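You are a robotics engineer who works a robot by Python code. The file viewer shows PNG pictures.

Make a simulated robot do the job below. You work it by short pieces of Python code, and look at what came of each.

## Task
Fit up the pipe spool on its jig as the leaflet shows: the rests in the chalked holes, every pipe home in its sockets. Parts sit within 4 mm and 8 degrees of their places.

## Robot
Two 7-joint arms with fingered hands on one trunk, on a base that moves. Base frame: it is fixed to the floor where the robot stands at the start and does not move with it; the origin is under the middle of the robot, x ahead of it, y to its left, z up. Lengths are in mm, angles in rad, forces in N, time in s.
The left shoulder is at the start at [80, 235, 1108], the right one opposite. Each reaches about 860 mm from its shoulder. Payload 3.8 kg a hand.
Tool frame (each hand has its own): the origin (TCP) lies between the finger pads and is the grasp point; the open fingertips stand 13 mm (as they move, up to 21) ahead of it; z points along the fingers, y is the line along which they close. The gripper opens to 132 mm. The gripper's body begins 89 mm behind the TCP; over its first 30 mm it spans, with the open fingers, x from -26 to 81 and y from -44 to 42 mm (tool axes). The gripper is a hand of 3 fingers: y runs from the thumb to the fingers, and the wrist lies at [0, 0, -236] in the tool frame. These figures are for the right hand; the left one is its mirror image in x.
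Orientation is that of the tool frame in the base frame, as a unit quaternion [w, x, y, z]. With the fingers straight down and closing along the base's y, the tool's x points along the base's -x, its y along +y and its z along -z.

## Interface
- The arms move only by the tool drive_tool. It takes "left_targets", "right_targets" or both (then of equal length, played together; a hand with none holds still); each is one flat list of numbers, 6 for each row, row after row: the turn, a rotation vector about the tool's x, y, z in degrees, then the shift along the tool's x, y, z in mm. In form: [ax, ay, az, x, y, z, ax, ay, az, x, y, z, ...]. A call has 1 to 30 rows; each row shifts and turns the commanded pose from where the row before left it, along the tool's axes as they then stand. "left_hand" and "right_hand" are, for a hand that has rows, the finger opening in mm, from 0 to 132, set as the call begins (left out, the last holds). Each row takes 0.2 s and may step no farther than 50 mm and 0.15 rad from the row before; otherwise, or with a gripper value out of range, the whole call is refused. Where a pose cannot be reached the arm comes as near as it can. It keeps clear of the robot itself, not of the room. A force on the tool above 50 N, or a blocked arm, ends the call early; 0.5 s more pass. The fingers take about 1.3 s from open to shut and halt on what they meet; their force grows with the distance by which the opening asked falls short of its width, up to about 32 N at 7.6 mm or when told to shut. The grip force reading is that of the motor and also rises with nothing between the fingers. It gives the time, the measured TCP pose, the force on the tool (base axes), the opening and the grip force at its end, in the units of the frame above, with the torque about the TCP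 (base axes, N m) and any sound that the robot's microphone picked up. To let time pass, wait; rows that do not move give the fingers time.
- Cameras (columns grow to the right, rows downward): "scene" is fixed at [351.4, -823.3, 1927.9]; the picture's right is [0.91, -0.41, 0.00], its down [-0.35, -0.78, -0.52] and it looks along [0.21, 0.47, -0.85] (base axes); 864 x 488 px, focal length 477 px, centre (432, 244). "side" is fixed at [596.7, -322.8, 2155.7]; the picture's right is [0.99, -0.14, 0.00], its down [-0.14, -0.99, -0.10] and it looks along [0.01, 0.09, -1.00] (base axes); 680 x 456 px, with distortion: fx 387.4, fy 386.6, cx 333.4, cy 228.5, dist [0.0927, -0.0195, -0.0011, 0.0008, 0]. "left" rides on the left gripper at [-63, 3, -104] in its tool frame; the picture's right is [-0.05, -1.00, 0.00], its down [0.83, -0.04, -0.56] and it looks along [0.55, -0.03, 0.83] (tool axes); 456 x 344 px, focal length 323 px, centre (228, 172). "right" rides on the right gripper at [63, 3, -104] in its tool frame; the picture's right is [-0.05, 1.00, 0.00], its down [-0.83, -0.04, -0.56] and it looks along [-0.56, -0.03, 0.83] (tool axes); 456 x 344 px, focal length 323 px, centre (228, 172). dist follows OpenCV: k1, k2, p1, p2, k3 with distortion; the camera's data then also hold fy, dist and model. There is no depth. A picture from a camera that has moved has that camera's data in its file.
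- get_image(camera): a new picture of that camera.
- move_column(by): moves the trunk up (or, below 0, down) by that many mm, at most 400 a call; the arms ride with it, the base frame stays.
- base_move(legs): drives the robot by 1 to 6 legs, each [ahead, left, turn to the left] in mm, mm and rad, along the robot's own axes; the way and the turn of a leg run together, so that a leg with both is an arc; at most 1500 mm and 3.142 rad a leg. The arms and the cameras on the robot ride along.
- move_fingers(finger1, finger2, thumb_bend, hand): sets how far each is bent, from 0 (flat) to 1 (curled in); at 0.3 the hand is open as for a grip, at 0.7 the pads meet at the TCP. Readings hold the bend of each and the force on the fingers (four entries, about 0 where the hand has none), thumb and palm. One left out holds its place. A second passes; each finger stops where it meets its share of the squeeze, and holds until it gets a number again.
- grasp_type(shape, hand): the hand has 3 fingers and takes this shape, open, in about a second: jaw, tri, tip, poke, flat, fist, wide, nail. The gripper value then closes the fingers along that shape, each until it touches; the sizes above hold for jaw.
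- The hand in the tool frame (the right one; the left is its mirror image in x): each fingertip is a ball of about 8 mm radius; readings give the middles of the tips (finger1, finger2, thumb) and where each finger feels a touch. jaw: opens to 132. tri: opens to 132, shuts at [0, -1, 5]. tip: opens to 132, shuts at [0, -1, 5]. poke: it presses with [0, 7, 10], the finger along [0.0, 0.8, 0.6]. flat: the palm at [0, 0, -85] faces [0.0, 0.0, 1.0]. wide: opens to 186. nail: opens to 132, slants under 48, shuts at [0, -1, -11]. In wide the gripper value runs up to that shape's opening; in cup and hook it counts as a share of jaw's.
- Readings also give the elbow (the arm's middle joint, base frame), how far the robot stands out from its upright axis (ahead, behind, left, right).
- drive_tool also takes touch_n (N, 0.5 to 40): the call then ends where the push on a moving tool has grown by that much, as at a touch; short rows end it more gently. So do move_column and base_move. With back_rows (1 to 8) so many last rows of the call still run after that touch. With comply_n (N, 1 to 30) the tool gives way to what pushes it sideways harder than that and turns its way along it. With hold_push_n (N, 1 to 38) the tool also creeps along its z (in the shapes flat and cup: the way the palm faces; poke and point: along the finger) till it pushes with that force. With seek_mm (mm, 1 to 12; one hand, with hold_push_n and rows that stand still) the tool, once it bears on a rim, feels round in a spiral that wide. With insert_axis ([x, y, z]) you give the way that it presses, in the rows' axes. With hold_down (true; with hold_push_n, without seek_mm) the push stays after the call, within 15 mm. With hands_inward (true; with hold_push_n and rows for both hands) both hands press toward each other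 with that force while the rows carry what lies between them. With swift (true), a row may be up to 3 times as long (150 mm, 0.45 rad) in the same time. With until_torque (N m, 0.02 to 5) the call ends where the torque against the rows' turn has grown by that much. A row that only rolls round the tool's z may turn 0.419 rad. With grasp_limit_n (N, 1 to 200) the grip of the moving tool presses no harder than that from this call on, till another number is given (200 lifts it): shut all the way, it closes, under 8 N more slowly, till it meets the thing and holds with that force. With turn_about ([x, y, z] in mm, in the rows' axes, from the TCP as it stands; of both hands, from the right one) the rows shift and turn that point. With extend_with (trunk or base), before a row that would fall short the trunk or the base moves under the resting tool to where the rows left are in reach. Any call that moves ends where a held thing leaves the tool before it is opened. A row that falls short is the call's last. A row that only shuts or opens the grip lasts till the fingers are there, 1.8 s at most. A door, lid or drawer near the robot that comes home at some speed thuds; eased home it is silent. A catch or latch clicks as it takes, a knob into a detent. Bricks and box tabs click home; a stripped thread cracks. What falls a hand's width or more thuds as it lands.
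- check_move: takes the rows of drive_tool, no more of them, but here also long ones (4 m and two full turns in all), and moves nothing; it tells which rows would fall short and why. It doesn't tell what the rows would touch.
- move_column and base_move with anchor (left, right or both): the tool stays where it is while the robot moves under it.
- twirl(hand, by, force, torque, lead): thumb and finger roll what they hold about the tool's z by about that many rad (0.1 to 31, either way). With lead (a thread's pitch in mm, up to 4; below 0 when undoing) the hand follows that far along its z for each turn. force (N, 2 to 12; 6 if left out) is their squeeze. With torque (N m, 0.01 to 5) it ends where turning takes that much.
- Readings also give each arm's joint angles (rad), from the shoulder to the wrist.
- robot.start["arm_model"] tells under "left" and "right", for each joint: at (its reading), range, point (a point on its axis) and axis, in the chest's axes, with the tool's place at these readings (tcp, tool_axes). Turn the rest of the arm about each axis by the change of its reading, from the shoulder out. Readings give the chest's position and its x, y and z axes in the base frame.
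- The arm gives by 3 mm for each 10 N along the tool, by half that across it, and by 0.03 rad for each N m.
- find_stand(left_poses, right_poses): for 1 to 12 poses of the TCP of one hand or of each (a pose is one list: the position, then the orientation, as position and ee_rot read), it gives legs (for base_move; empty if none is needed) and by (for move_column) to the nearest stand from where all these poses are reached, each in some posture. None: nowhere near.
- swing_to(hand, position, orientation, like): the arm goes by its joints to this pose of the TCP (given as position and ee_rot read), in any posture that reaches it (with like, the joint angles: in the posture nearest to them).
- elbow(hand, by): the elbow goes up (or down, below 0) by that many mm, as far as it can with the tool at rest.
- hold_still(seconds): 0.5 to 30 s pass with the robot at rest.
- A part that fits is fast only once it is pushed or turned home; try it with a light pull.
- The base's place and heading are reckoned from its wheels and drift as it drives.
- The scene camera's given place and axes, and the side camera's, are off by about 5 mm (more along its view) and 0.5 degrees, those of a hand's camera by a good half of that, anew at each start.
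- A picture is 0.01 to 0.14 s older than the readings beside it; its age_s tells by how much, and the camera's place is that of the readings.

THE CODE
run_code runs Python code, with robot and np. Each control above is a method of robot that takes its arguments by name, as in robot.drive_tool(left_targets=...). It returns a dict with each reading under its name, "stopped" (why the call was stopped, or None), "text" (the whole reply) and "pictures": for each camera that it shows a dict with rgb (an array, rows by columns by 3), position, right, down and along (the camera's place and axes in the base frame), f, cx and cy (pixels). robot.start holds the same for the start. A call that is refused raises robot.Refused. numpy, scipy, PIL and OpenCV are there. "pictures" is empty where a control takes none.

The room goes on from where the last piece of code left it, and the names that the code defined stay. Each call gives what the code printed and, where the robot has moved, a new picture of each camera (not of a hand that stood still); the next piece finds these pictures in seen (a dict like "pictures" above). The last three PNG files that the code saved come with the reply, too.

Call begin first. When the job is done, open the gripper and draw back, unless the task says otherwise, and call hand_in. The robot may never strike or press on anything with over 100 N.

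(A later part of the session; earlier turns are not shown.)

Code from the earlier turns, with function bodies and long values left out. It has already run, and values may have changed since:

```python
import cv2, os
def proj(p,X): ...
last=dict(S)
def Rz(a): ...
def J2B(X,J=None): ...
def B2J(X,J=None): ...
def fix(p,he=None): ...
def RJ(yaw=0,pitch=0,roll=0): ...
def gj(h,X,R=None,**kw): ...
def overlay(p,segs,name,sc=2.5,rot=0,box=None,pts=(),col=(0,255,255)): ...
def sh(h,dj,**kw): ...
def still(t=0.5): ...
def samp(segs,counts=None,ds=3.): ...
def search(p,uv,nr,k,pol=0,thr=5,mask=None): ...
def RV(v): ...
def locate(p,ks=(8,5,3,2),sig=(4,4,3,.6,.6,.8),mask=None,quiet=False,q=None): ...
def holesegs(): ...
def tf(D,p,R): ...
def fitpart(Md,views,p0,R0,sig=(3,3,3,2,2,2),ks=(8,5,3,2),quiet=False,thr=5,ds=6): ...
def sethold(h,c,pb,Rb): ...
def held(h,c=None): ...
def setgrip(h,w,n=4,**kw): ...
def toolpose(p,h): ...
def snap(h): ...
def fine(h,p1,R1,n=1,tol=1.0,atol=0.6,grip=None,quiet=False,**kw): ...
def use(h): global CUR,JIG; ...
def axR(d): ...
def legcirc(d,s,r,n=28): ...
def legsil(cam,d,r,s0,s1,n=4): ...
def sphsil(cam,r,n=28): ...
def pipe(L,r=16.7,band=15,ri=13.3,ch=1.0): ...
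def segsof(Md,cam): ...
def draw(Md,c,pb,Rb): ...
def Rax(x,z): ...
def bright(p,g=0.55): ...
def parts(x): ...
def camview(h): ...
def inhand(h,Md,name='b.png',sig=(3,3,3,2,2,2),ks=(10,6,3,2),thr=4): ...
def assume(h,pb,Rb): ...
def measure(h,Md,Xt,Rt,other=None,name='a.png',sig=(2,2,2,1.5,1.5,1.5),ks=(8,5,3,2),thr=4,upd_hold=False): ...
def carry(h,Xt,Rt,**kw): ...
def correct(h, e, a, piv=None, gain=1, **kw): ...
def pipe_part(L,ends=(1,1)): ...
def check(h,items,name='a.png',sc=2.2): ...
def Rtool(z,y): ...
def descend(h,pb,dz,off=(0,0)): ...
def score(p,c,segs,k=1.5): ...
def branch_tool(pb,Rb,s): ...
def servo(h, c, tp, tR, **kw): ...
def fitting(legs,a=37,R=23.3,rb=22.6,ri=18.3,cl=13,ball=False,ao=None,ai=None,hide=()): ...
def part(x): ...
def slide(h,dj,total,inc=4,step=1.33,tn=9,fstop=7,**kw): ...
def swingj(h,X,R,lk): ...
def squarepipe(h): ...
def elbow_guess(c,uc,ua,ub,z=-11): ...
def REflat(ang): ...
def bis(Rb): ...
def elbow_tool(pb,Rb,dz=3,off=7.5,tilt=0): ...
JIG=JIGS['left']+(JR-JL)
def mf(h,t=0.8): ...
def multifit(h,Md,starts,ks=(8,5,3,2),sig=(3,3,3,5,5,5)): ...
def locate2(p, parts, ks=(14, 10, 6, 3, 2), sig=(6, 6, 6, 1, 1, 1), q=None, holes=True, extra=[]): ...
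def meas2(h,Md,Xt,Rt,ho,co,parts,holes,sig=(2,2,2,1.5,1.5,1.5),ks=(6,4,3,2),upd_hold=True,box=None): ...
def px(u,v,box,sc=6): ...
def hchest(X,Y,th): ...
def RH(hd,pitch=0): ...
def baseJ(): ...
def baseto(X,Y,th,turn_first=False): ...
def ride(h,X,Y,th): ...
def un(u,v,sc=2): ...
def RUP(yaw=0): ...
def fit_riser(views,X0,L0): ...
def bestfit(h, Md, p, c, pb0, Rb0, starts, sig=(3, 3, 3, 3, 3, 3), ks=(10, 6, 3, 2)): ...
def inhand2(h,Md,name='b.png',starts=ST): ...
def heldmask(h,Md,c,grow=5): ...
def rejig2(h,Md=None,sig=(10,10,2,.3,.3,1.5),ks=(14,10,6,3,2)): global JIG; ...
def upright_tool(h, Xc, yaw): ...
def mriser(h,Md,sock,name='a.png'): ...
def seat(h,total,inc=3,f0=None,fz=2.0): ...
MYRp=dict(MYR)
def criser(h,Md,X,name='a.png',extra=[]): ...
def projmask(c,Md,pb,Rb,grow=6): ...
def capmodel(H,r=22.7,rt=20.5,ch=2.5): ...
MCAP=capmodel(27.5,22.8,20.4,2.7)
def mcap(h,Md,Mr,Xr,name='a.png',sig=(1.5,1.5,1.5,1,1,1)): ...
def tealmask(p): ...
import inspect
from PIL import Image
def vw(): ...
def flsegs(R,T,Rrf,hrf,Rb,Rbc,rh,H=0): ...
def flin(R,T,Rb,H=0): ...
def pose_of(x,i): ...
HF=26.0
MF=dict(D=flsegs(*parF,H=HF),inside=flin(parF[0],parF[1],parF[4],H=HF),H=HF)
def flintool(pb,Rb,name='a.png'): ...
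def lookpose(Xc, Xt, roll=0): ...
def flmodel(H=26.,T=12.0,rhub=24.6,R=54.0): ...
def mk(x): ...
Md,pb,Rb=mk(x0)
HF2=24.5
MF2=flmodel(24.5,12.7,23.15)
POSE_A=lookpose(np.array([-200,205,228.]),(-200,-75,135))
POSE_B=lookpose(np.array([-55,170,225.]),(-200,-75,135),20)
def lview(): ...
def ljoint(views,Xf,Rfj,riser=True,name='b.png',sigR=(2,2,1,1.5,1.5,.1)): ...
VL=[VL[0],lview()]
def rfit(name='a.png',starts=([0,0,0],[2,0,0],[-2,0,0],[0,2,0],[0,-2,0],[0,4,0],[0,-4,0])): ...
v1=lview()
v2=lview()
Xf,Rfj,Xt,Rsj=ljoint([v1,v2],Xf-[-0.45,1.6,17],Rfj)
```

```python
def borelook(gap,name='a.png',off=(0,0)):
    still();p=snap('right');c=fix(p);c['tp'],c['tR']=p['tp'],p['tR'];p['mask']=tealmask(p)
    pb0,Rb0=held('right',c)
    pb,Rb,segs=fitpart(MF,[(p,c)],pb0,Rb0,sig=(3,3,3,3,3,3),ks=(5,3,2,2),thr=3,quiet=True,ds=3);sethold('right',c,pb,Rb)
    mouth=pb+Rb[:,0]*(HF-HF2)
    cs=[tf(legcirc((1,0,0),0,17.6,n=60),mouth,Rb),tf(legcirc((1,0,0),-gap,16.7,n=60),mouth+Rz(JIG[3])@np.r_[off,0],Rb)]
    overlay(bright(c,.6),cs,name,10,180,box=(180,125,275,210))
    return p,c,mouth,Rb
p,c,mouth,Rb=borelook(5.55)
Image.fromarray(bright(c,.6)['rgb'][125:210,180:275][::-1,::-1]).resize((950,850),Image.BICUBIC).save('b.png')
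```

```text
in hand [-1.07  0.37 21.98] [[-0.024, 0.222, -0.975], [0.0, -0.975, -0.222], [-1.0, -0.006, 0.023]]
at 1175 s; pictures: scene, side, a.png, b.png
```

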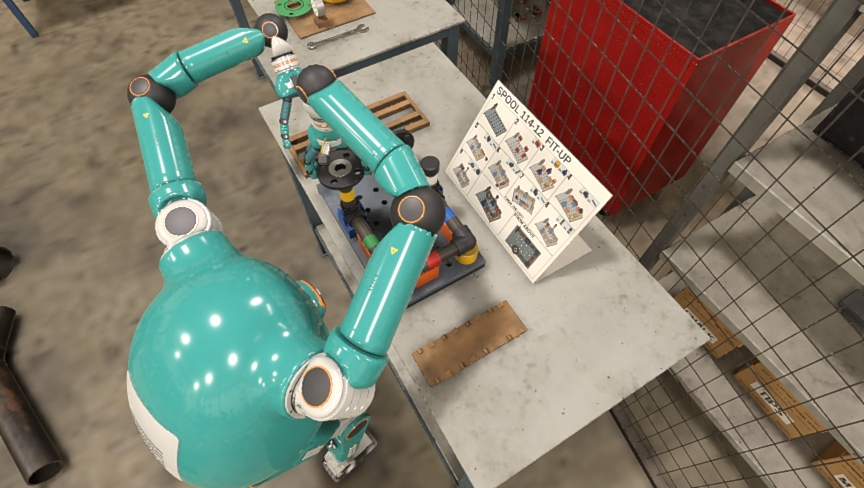

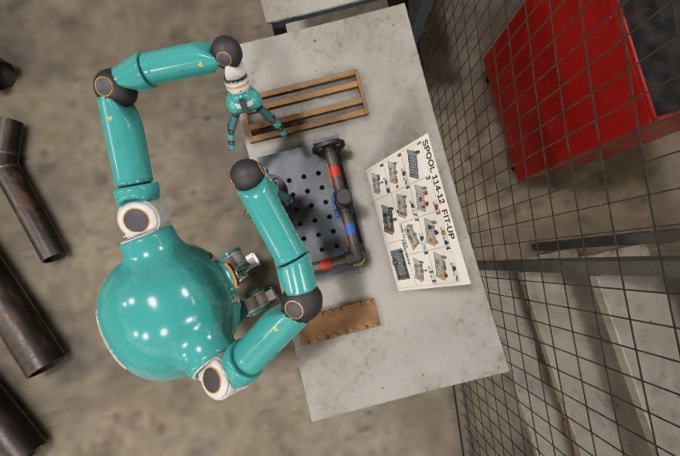

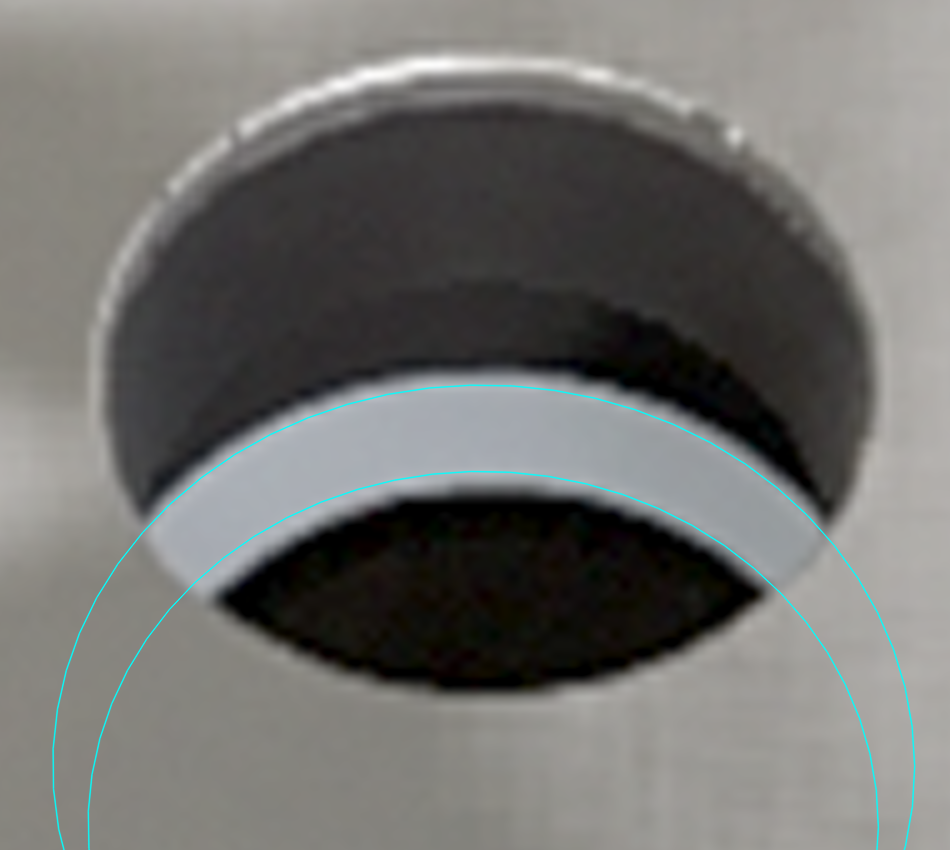

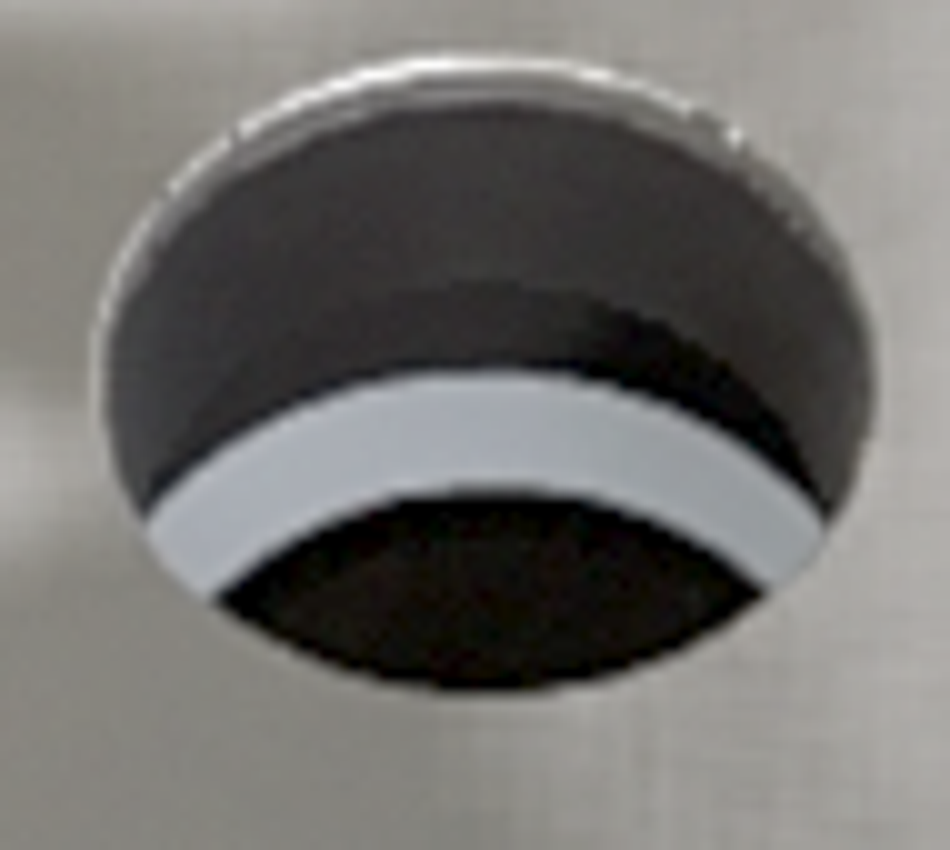

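```python
sh('right',[0.4,-0.2,0],step=1)
f0=mf('right');print(f0)
done=seat('right',12,inc=3,f0=f0,fz=1.5)
use('left');v2=lview();Xf,Rfj,Xt,Rsj=ljoint([v2],Xf+[0.4,2,-done],Rfj,sigR=(2,.7,1,.5,1.5,.1));use('right')
```

```text
right t=1175.1 J [-200.71  -78.34  221.55] z [0.019, 0.007, -1.0] y [-0.846, 0.534, -0.012] Fj [ 0.1  0.3 -8.8] Tj [-0.01 -0.02  0.02] w 98.6 gf 32.2 stop: None
[-0.07 -0.01 -7.84]
right t=1176.9 J [-198.9   -78.35  218.45] z [0.019, 0.007, -1.0] y [-0.846, 0.534, -0.012] Fj [ 0.9 -0.1 -8.3] Tj [ 0.01 -0.02  0.  ] w 98.6 gf 31.6 stop: None
     3 [-0.37  0.34 -0.34]
right t=1178.4 J [-200.44  -78.57  215.25] z [0.019, 0.007, -1.0] y [-0.846, 0.534, -0.012] Fj [-0.4 -0.7 -8.4] Tj [ 0.    0.03 -0.01] w 98.4 gf 32.1 stop: None
     6 [-0.19 -0.02 -0.35]
right t=1179.9 J [-198.88  -78.16  212.15] z [0.019, 0.007, -1.0] y [-0.846, 0.534, -0.012] Fj [-0.3  0.8 -7.6] Tj [ 0.01 -0.03 -0.02] w 98.4 gf 31.9 stop: None
     9 [ 0.09 -0.2   0.24]
right t=1181.4 J [-198.26  -78.03  208.85] z [0.019, 0.007, -1.0] y [-0.846, 0.534, -0.012] Fj [ 0.   0.9 -8.2] Tj [-0.06 -0.03 -0.03] w 98.4 gf 31.7 stop: None
     12 [ 0.01  0.24 -0.28]
  fit n=303 med|e|=0.49 inl=0.75 [ 0.16 -0.17 -0.01 -0.23 -0.24 -0.01]
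  fit n=104 med|e|=0.26 inl=0.84 [ 0.09 -0.09 -0.04 -0.04  0.09 -0.  ]
  mouth [-201.43  -76.8   188.97] lean [-1.2  -0.31  0.  ] | riser top [-200.8   -75.67  194.57] foot [-200.49  -75.83   84.57] lean [-0.08 -0.16  0.  ] holes [17]
at 1182 s; pictures: scene, right, side, b.png
```

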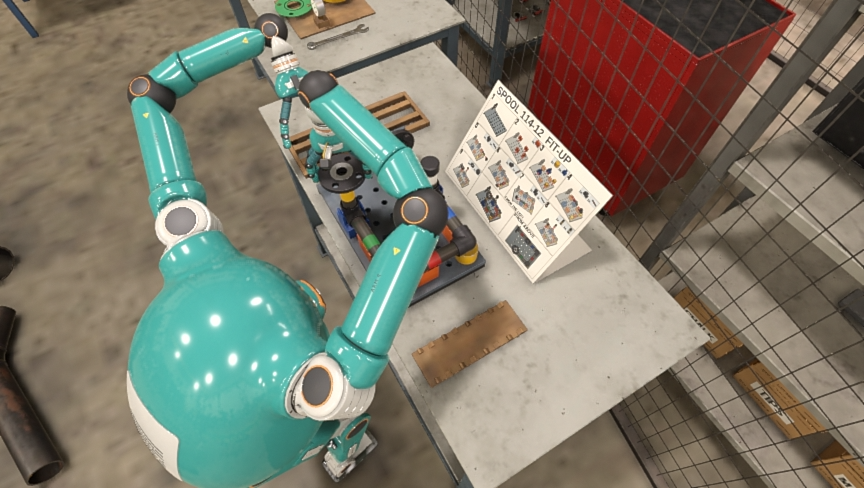

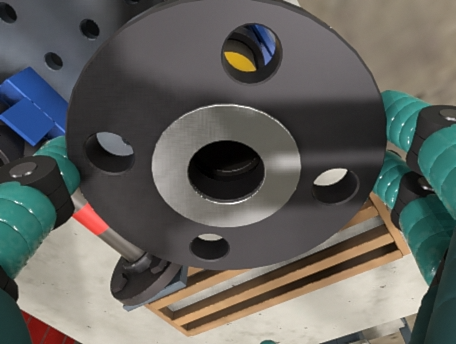

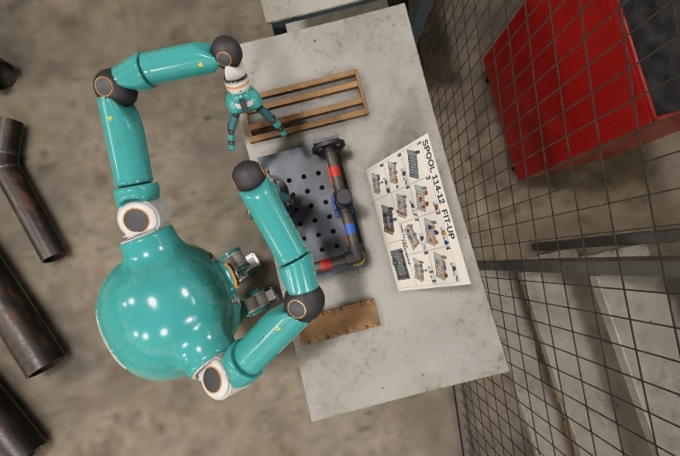

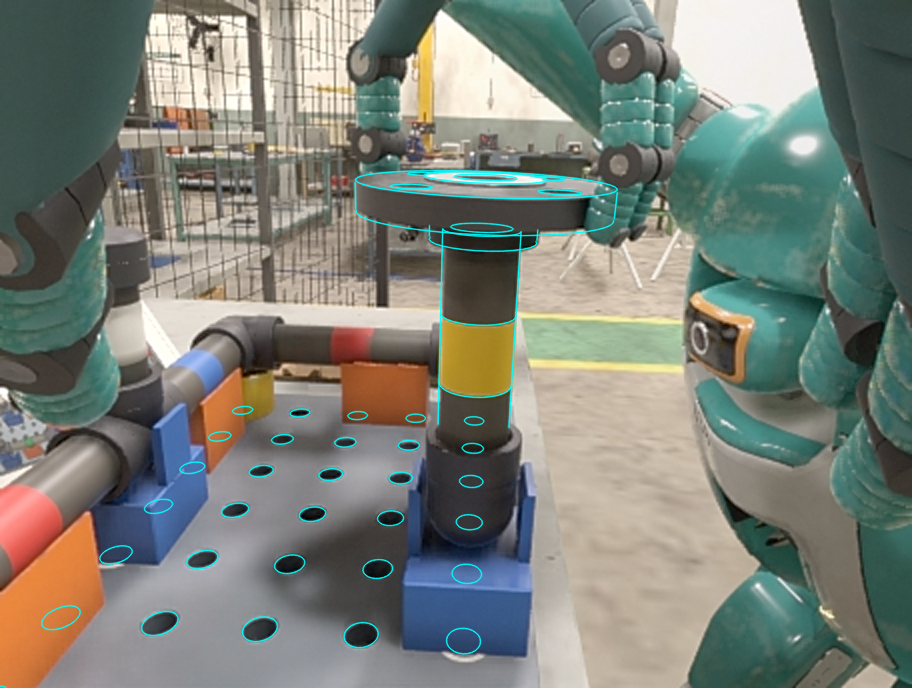

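```python
f0=np.array([-0.1,0.08,-8.05])
sh('right',[0.7,0.3,0],step=1)
done=seat('right',12,inc=1.5,f0=f0,fz=1.5)
use('left');v2=lview();Xf,Rfj,Xt,Rsj=ljoint([v2],Xf+[0.7,1,-min(done,9)],Rfj,sigR=(2,.7,1,.5,1.5,.1));use('right')
```

```text
right t=1182.7 J [-198.26  -78.03  208.85] z [0.019, 0.007, -1.0] y [-0.846, 0.534, -0.012] Fj [-0.2  0.2 -8.6] Tj [-0.03 -0.02  0.02] w 98.4 gf 31.8 stop: None
right t=1183.3 J [-199.13  -77.72  209.25] z [0.019, 0.007, -1.0] y [-0.846, 0.534, -0.012] Fj [ 0.5 -0.5 -7.9] Tj [ 0.01 -0.    0.02] w 98.4 gf 32.2 stop: None
     1.5 [-0.13  0.14  0.22]
right t=1184.4 J [-197.53  -77.81  207.15] z [0.019, 0.007, -1.0] y [-0.846, 0.534, -0.012] Fj [ 0.1  1.2 -7.7] Tj [-0.01 -0.01  0.01] w 98.4 gf 31.8 stop: None
     3.0 [ 0.02  0.35 -0.11]
right t=1185.7 J [-197.59  -77.5   206.75] z [0.019, 0.007, -1.0] y [-0.846, 0.534, -0.012] Fj [-0.8 -0.  -7.9] Tj [-0.02  0.   -0.01] w 98.3 gf 31.8 stop: None
     4.5 [ 0.19 -0.07  0.03]
right t=1187.0 J [-198.49  -78.3   204.15] z [0.019, 0.007, -1.0] y [-0.846, 0.534, -0.012] Fj [-0.3 -0.3 -8.7] Tj [-0.05  0.03  0.  ] w 98.7 gf 32.2 stop: None
     6.0 [ 0.51 -0.26 -0.04]
right t=1188.3 J [-197.13  -77.86  203.25] z [0.019, 0.007, -1.0] y [-0.846, 0.534, -0.012] Fj [-0.3  0.2 -7.8] Tj [-0.01  0.05  0.01] w 98.8 gf 32.3 stop: None
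     7.5 [-0.62 -0.52  0.54]
right t=1190.0 J [-197.24  -77.95  203.05] z [0.016, 0.008, -1.0] y [-0.846, 0.534, -0.01] Fj [-0.3 -0.2 -6.4] Tj [ 0.03  0.04 -0.03] w 98.8 gf 31.9 stop: stopped in row 2 (right hand): the force on the tool changed by as much as was asked; the commanded pose now lies on the row's line, as far along as the tool got
     9.0 [-0.22 -0.14  2.08]
  fit n=278 med|e|=0.62 inl=0.76 [-0.21  0.    0.2   0.23  0.7   0.01]
  fit n=95 med|e|=0.43 inl=0.92 [ 0.06 -0.12 -0.03 -0.02  0.08 -0.  ]
  mouth [-199.41  -77.21  181.5 ] lean [ 0.76 -0.65  0.  ] | riser top [-200.63  -75.75  194.49] foot [-200.19  -75.82   84.49] lean [-0.04 -0.23  0.  ] holes [17]
at 1191 s; pictures: scene, right, side, b.png
```

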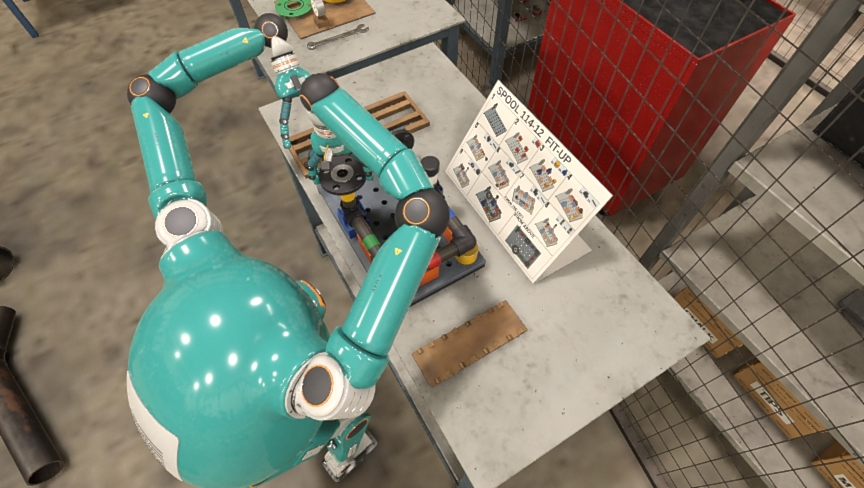

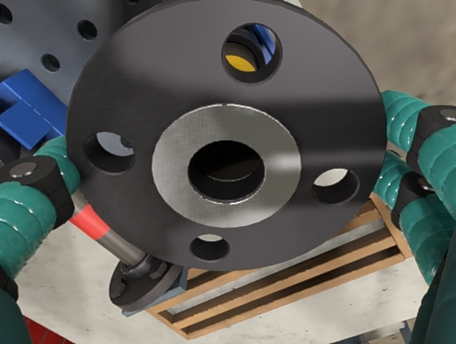

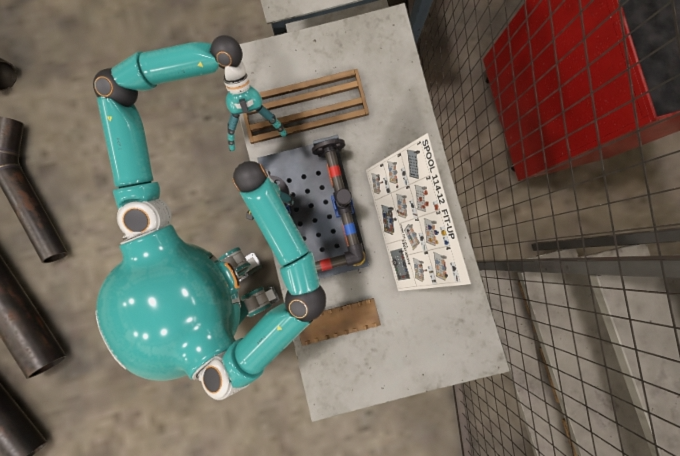

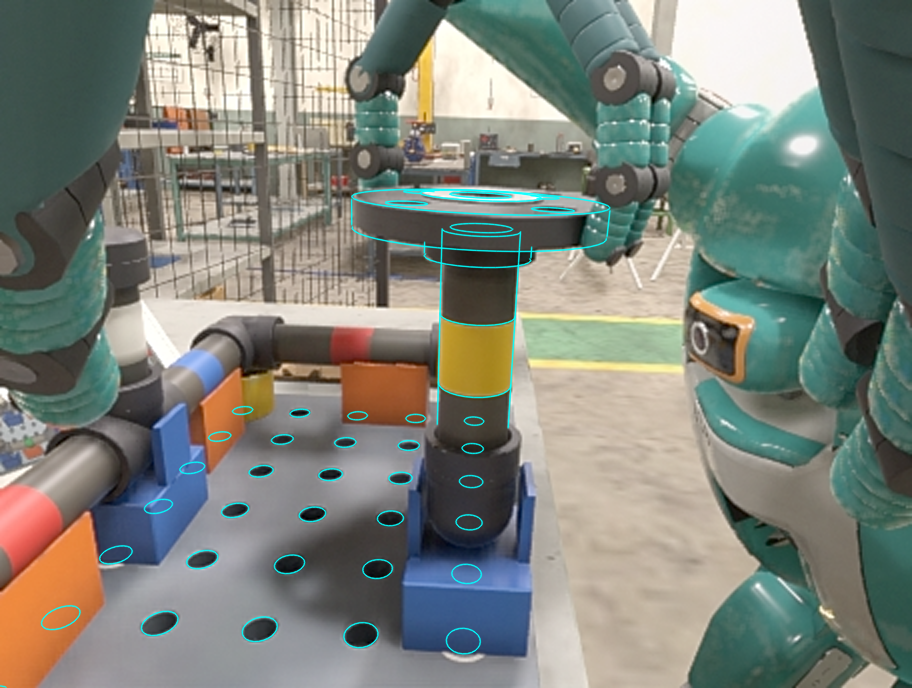

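```python
for k in range(8):
    sh('right',[0,0,-0.8],step=1);f=mf('right',0.7);print('    ',k,f)
    if f[2]>3 or np.hypot(f[0],f[1])>1.5:break
use('left');v2=lview();Xf,Rfj,Xt,Rsj=ljoint([v2],[-200,-76,181],Rfj,sigR=(2,.7,1,.5,1.5,.1));use('right')
rfit(starts=([0,0,0],))
```

```text
right t=1191.3 J [-198.53  -76.89  202.65] z [0.018, 0.009, -1.0] y [-0.845, 0.534, -0.011] Fj [-0.7  0.3 -6. ] Tj [ 0.04  0.03 -0.02] w 98.8 gf 31.5 stop: None
     0 [-0.68  0.16 -6.04]
right t=1192.3 J [-198.4   -76.7   202.45] z [0.018, 0.009, -1.0] y [-0.846, 0.534, -0.011] Fj [ 0.2  0.6 -3.8] Tj [0.01 0.07 0.  ] w 98.8 gf 32.0 stop: None
     1 [-0.33  0.07 -3.57]
right t=1193.4 J [-197.82  -77.68  201.85] z [0.018, 0.009, -1.0] y [-0.846, 0.534, -0.011] Fj [ 0.1 -0.5 -1.8] Tj [0.05 0.09 0.02] w 98.7 gf 31.8 stop: None
     2 [-0.86  0.25 -0.9 ]
right t=1194.4 J [-197.92  -77.67  201.75] z [0.017, 0.01, -1.0] y [-0.846, 0.534, -0.009] Fj [-0.8  0.9 -0.7] Tj [ 0.06  0.08 -0.02] w 98.7 gf 32.0 stop: None
     3 [-0.73  0.5  -0.44]
right t=1195.4 J [-198.    -77.56  201.55] z [0.017, 0.01, -1.0] y [-0.846, 0.534, -0.009] Fj [-0.1  0.3  2.1] Tj [0.11 0.1  0.01] w 98.4 gf 32.5 stop: None
     4 [-0.12  0.2   2.1 ]
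right t=1196.5 J [-198.21  -77.63  201.35] z [0.017, 0.01, -1.0] y [-0.846, 0.534, -0.009] Fj [0.1 0.7 5.9] Tj [0.06 0.07 0.04] w 98.5 gf 32.2 stop: None
     5 [-0.26  0.38  5.26]
  fit n=306 med|e|=0.51 inl=0.78 [-0.67 -0.62  0.4  -0.81  0.2  -0.01]
  fit n=95 med|e|=0.28 inl=0.89 [ 0.07 -0.11  0.01 -0.02 -0.08 -0.  ]
  mouth [-200.92  -77.7   182.11] lean [-0.59 -0.7   0.  ] | riser top [-200.93  -75.64  194.37] foot [-199.92  -75.83   84.37] lean [-0.1  -0.52  0.  ] holes [17]
   [0, 0, 0] 0.65 [-1.67  0.46 -4.71] [-0.019, -0.002, -1.0]
  in hand [-1.19  0.53 21.29] [[-0.019, 0.221, -0.975], [-0.002, -0.975, -0.221], [-1.0, -0.002, 0.019]]
lean [-0.25 -0.24  0.  ] yaw 45.02357231954375 tool z [ 0.02  0.01 -1.  ]
at 1198 s; pictures: scene, side, b.png, a.png
```

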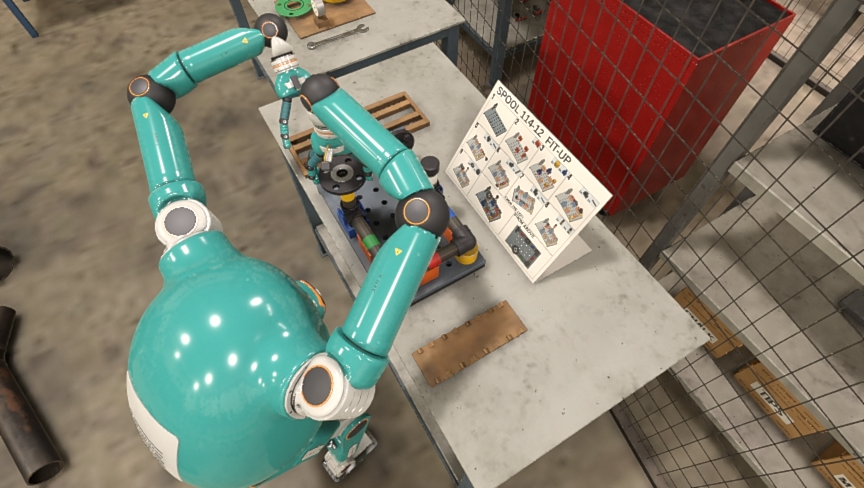

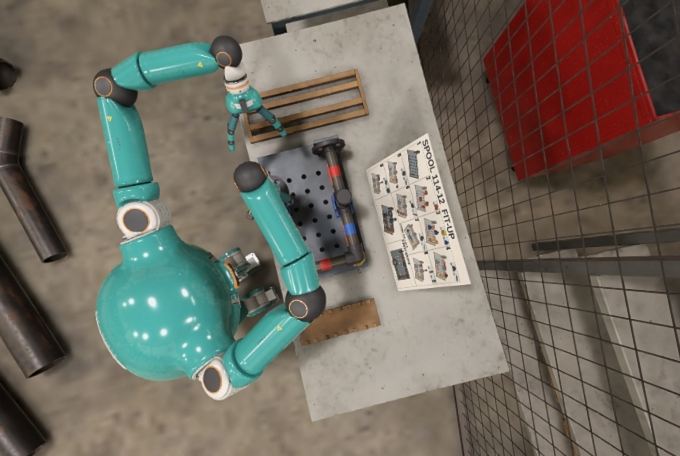

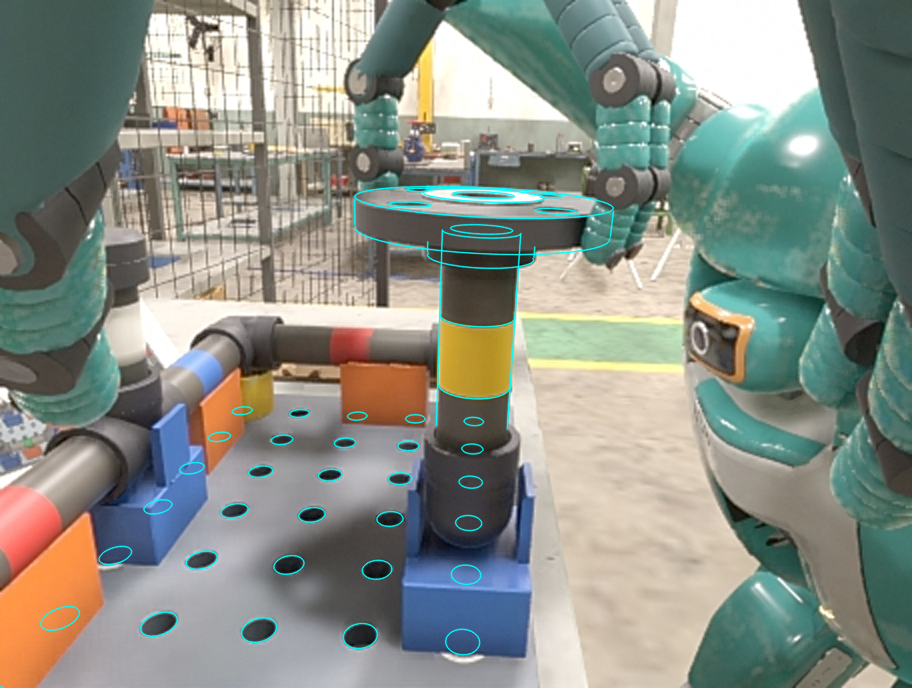

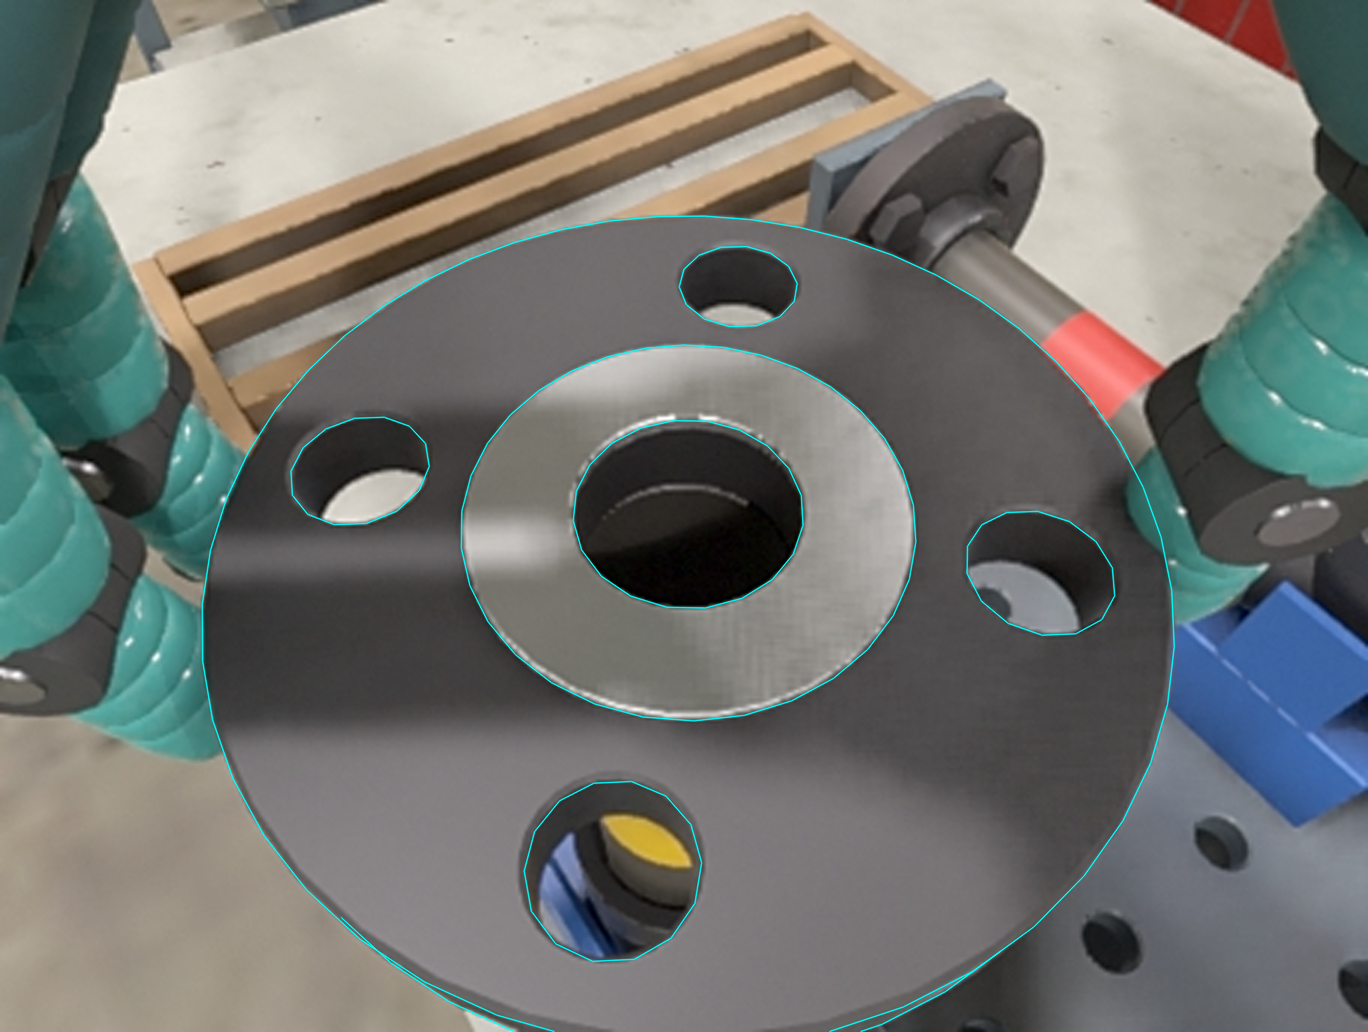

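```python
sh('right',[0,0,1.3],step=1);print(mf('right'))
for w in (100,104,108,116):
    setgrip('right',w,n=5);print('    ',last['right_finger forces'],mf('right',0.5))
still(3)
use('left');v2=lview();Xf,Rfj,Xt,Rsj=ljoint([v2],[-200,-76,181.7],Rfj,sigR=(2,.7,1,.5,1.5,.1));use('right')
rfit(starts=([0,0,0],))
```

```text
right t=1198.7 J [-198.11  -77.64  201.45] z [0.018, 0.009, -1.0] y [-0.845, 0.534, -0.011] Fj [0.  1.2 2.9] Tj [ 0.11  0.08 -0.03] w 98.5 gf 32.0 stop: None
[-0.29  0.58  1.24]
right t=1202.3 J [-197.76  -77.18  201.95] z [0.02, 0.005, -1.0] y [-0.846, 0.534, -0.014] Fj [0.2 0.6 0.2] Tj [0.02 0.08 0.02] w 101.6 gf 11.8 stop: None
     [7.5, 7.5, 0.0, 0.0, 14.8, 0.0] [ 0.51 -0.4  -0.07]
right t=1203.9 J [-197.77  -77.28  201.95] z [0.02, 0.005, -1.0] y [-0.847, 0.532, -0.014] Fj [ 0.8 -0.4 -0.7] Tj [ 0.    0.01 -0.03] w 105.3 gf 0.1 stop: None
     [0.5, 0.5, 0.1, 0.1, 1.1, 0.0] [ 0.35 -0.09 -0.62]
right t=1205.6 J [-197.77  -77.28  202.05] z [0.02, 0.005, -1.0] y [-0.847, 0.532, -0.014] Fj [ 0.7 -0.6  0.1] Tj [0.01 0.02 0.02] w 108.0 gf 0.1 stop: None
     [0.0, 0.0, 0.0, 0.1, 0.0, 0.1] [-0.08  0.27  0.04]
right t=1207.8 J [-197.77  -77.28  202.05] z [0.02, 0.005, -1.0] y [-0.847, 0.532, -0.014] Fj [-0.1 -0.2  0.4] Tj [-0.01 -0.01  0.  ] w 114.7 gf 0.1 stop: None
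     [0.0, 0.0, 0.0, 0.0, 0.1, 0.0] [-0.02  0.25 -0.28]
  fit n=320 med|e|=0.54 inl=0.77 [ 0.19 -0.59 -0.1  -0.04 -0.05 -0.02]
  fit n=96 med|e|=0.49 inl=0.85 [ 0.09 -0.1   0.02 -0.01 -0.02 -0.  ]
  mouth [-200.84  -78.43  182.31] lean [-0.35  0.04  0.  ] | riser top [-200.45  -75.74  194.62] foot [-199.84  -75.82   84.63] lean [-0.04 -0.32  0.  ] holes [17]
   [0, 0, 0] 0.67 [-0.92 -0.04 -4.08] [-0.016, -0.01, -1.0]
  in hand [-0.51  0.22 21.92] [[-0.016, 0.219, -0.976], [-0.01, -0.976, -0.219], [-1.0, 0.006, 0.018]]
lean [-0.05 -0.2   0.  ] yaw 45.10103459586658 tool z [ 0.02  0.01 -1.  ]
at 1212 s; pictures: scene, right, side, b.png, a.png
```

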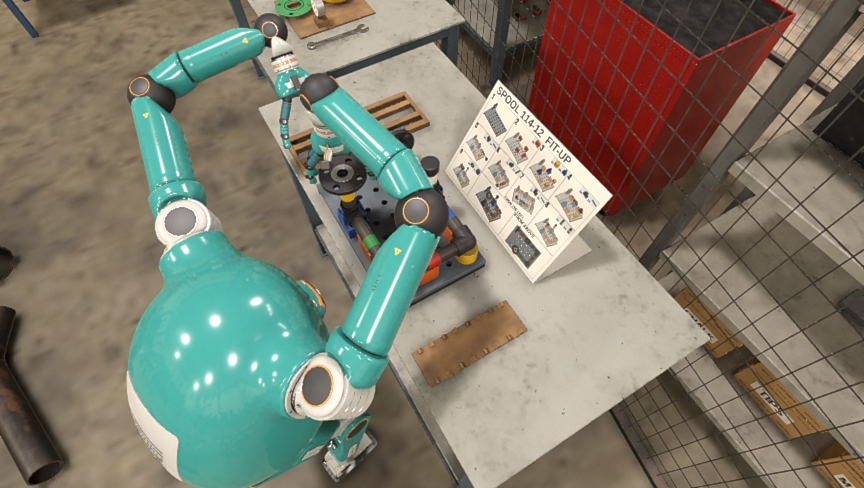

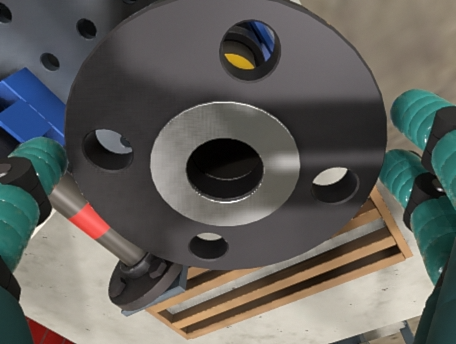

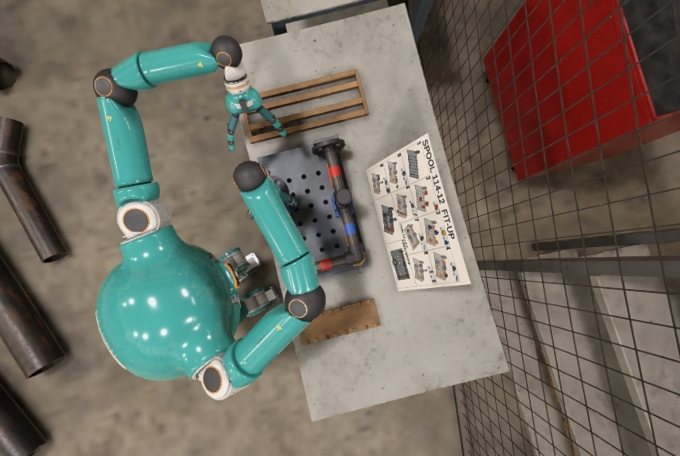

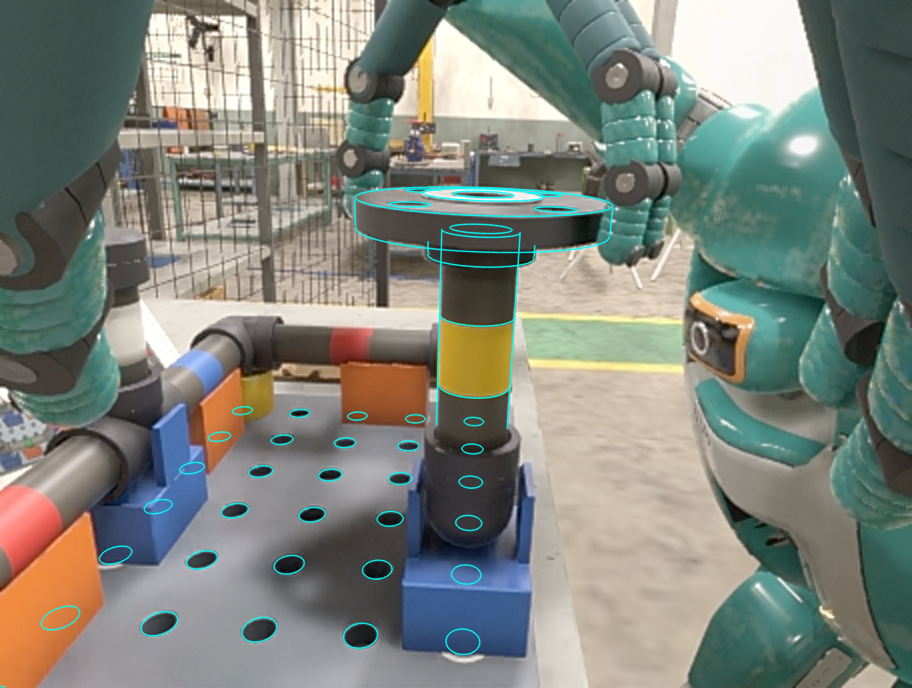

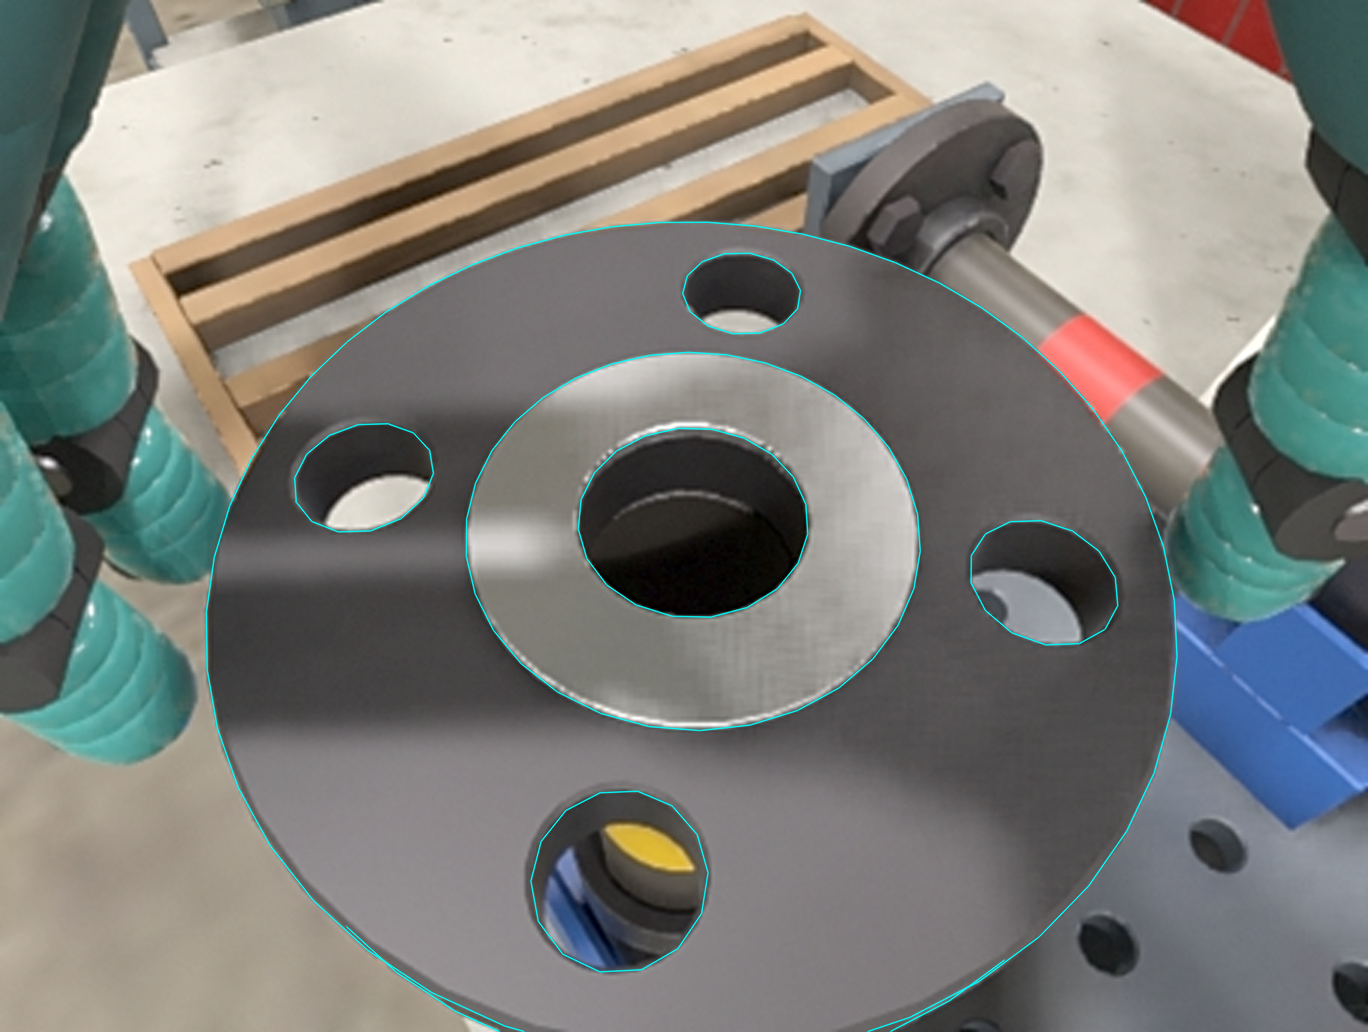

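```python
setgrip('right',132)
rfit(starts=([0,0,0],));still(12);rfit(starts=([0,0,0],))
sh('right',[0,0,45],step=8)
print(last['right_joint angles'])
gj('right',[-150,-160,250],RJ(58),step=20)
gj('right',[-110,-215,245],RJ(90),step=20)
```

```text
right t=1213.6 J [-197.77  -77.28  202.05] z [0.02, 0.005, -1.0] y [-0.847, 0.532, -0.014] Fj [-0.5  0.1 -0.5] Tj [-0.01  0.    0.02] w 131.6 gf 0.0 stop: None
   [0, 0, 0] 0.68 [-0.9  -0.03 -4.07] [-0.016, -0.01, -1.0]
  in hand [-0.48  0.23 21.93] [[-0.016, 0.221, -0.975], [-0.01, -0.975, -0.22], [-1.0, 0.006, 0.018]]
lean [-0.06 -0.19  0.  ] yaw 45.02758420795669 tool z [ 0.02  0.01 -1.  ]
   [0, 0, 0] 0.68 [-0.91 -0.04 -4.09] [-0.016, -0.01, -1.0]
  in hand [-0.49  0.21 21.91] [[-0.016, 0.22, -0.975], [-0.01, -0.975, -0.22], [-1.0, 0.006, 0.018]]
lean [-0.07 -0.21  0.  ] yaw 45.04113959329517 tool z [ 0.02  0.01 -1.  ]
right t=1228.2 J [-197.33  -77.84  244.35] z [0.02, 0.005, -1.0] y [-0.847, 0.532, -0.014] Fj [-1.  -1.4 -1.2] Tj [ 0.02 -0.03  0.  ] w 131.6 gf 0.0 stop: None
[2.531, 0.408, -1.197, 1.248, 2.03, -1.829, -0.819]
right t=1229.7 J [-151.22 -162.92  251.25] z [0.004, -0.0, -1.0] y [-0.847, 0.532, -0.004] Fj [ 1.1  0.7 -0.5] Tj [0.   0.03 0.  ] w 131.6 gf 0.0 stop: None
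right t=1231.1 J [-108.91 -214.21  244.05] z [-0.001, -0.001, -1.0] y [-1.0, 0.0, 0.001] Fj [-0.1 -0.3 -1.3] Tj [ 0.01 -0.01  0.  ] w 131.6 gf 0.2 stop: None
at 1231 s; pictures: scene, right, side, a.png
```

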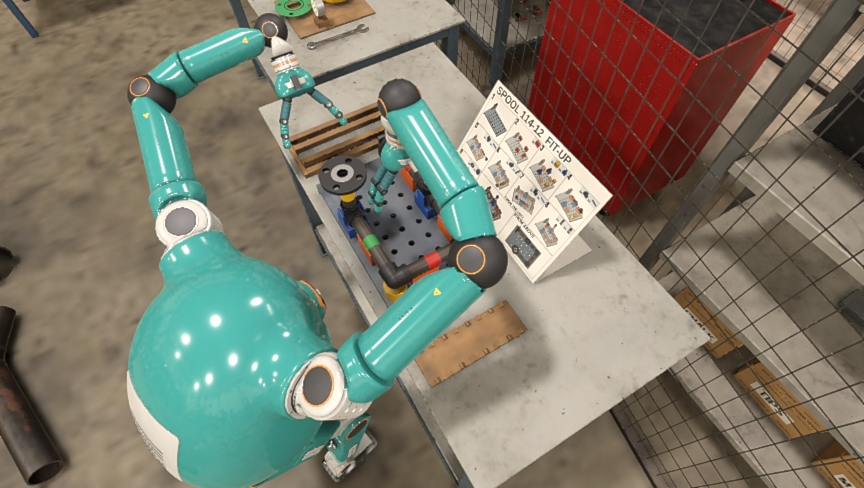

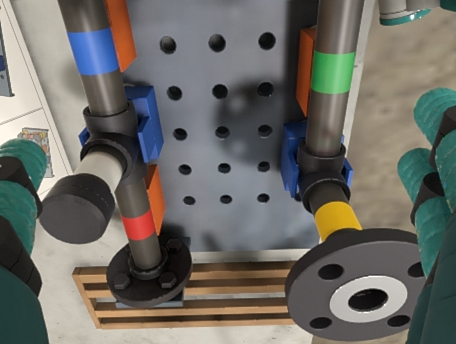

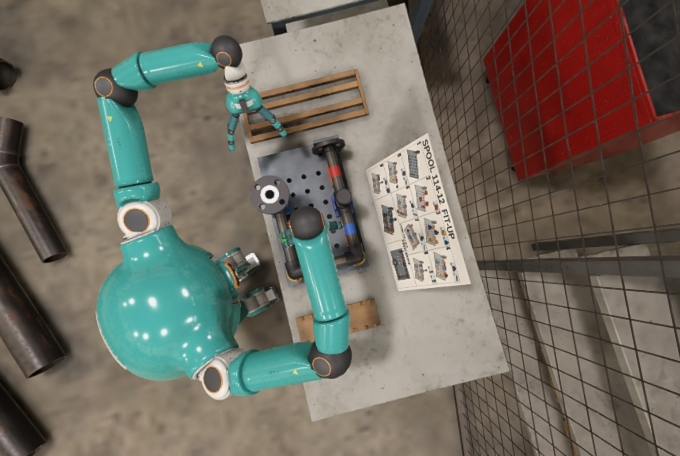

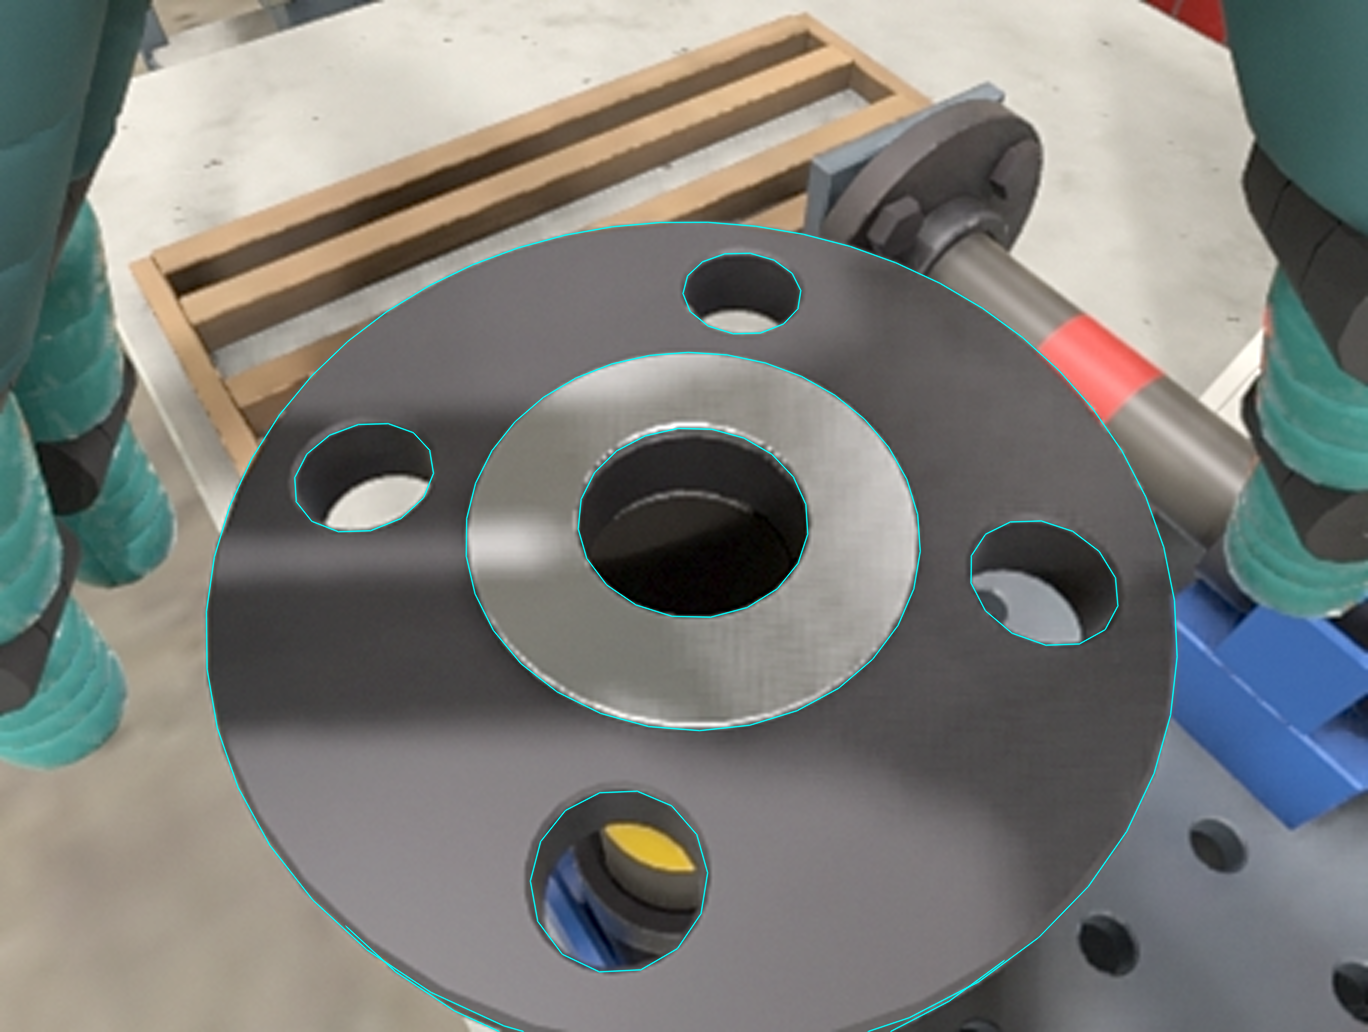

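```python
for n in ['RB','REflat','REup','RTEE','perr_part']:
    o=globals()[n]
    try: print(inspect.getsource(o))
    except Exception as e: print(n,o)
print([ (n,globals()[n].get('L')) for n in ['MR','MG','MB','MRq','MGq','MYRp','MWRp']],MCAP['H'])
rejig2('right',ks=(6,3,2))
```

```text
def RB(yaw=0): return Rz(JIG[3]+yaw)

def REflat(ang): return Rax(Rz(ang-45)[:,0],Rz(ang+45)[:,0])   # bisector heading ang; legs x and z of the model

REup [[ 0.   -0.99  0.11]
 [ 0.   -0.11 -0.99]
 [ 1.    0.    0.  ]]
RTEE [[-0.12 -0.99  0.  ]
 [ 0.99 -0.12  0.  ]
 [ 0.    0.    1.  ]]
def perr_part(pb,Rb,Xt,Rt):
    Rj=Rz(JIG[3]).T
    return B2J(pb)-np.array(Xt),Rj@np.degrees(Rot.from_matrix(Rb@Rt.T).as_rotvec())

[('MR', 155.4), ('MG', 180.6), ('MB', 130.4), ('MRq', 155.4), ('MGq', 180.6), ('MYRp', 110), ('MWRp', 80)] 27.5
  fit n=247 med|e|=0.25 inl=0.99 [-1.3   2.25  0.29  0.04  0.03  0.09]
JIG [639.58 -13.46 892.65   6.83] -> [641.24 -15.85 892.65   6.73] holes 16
at 1232 s; pictures: scene, side, c.png
```

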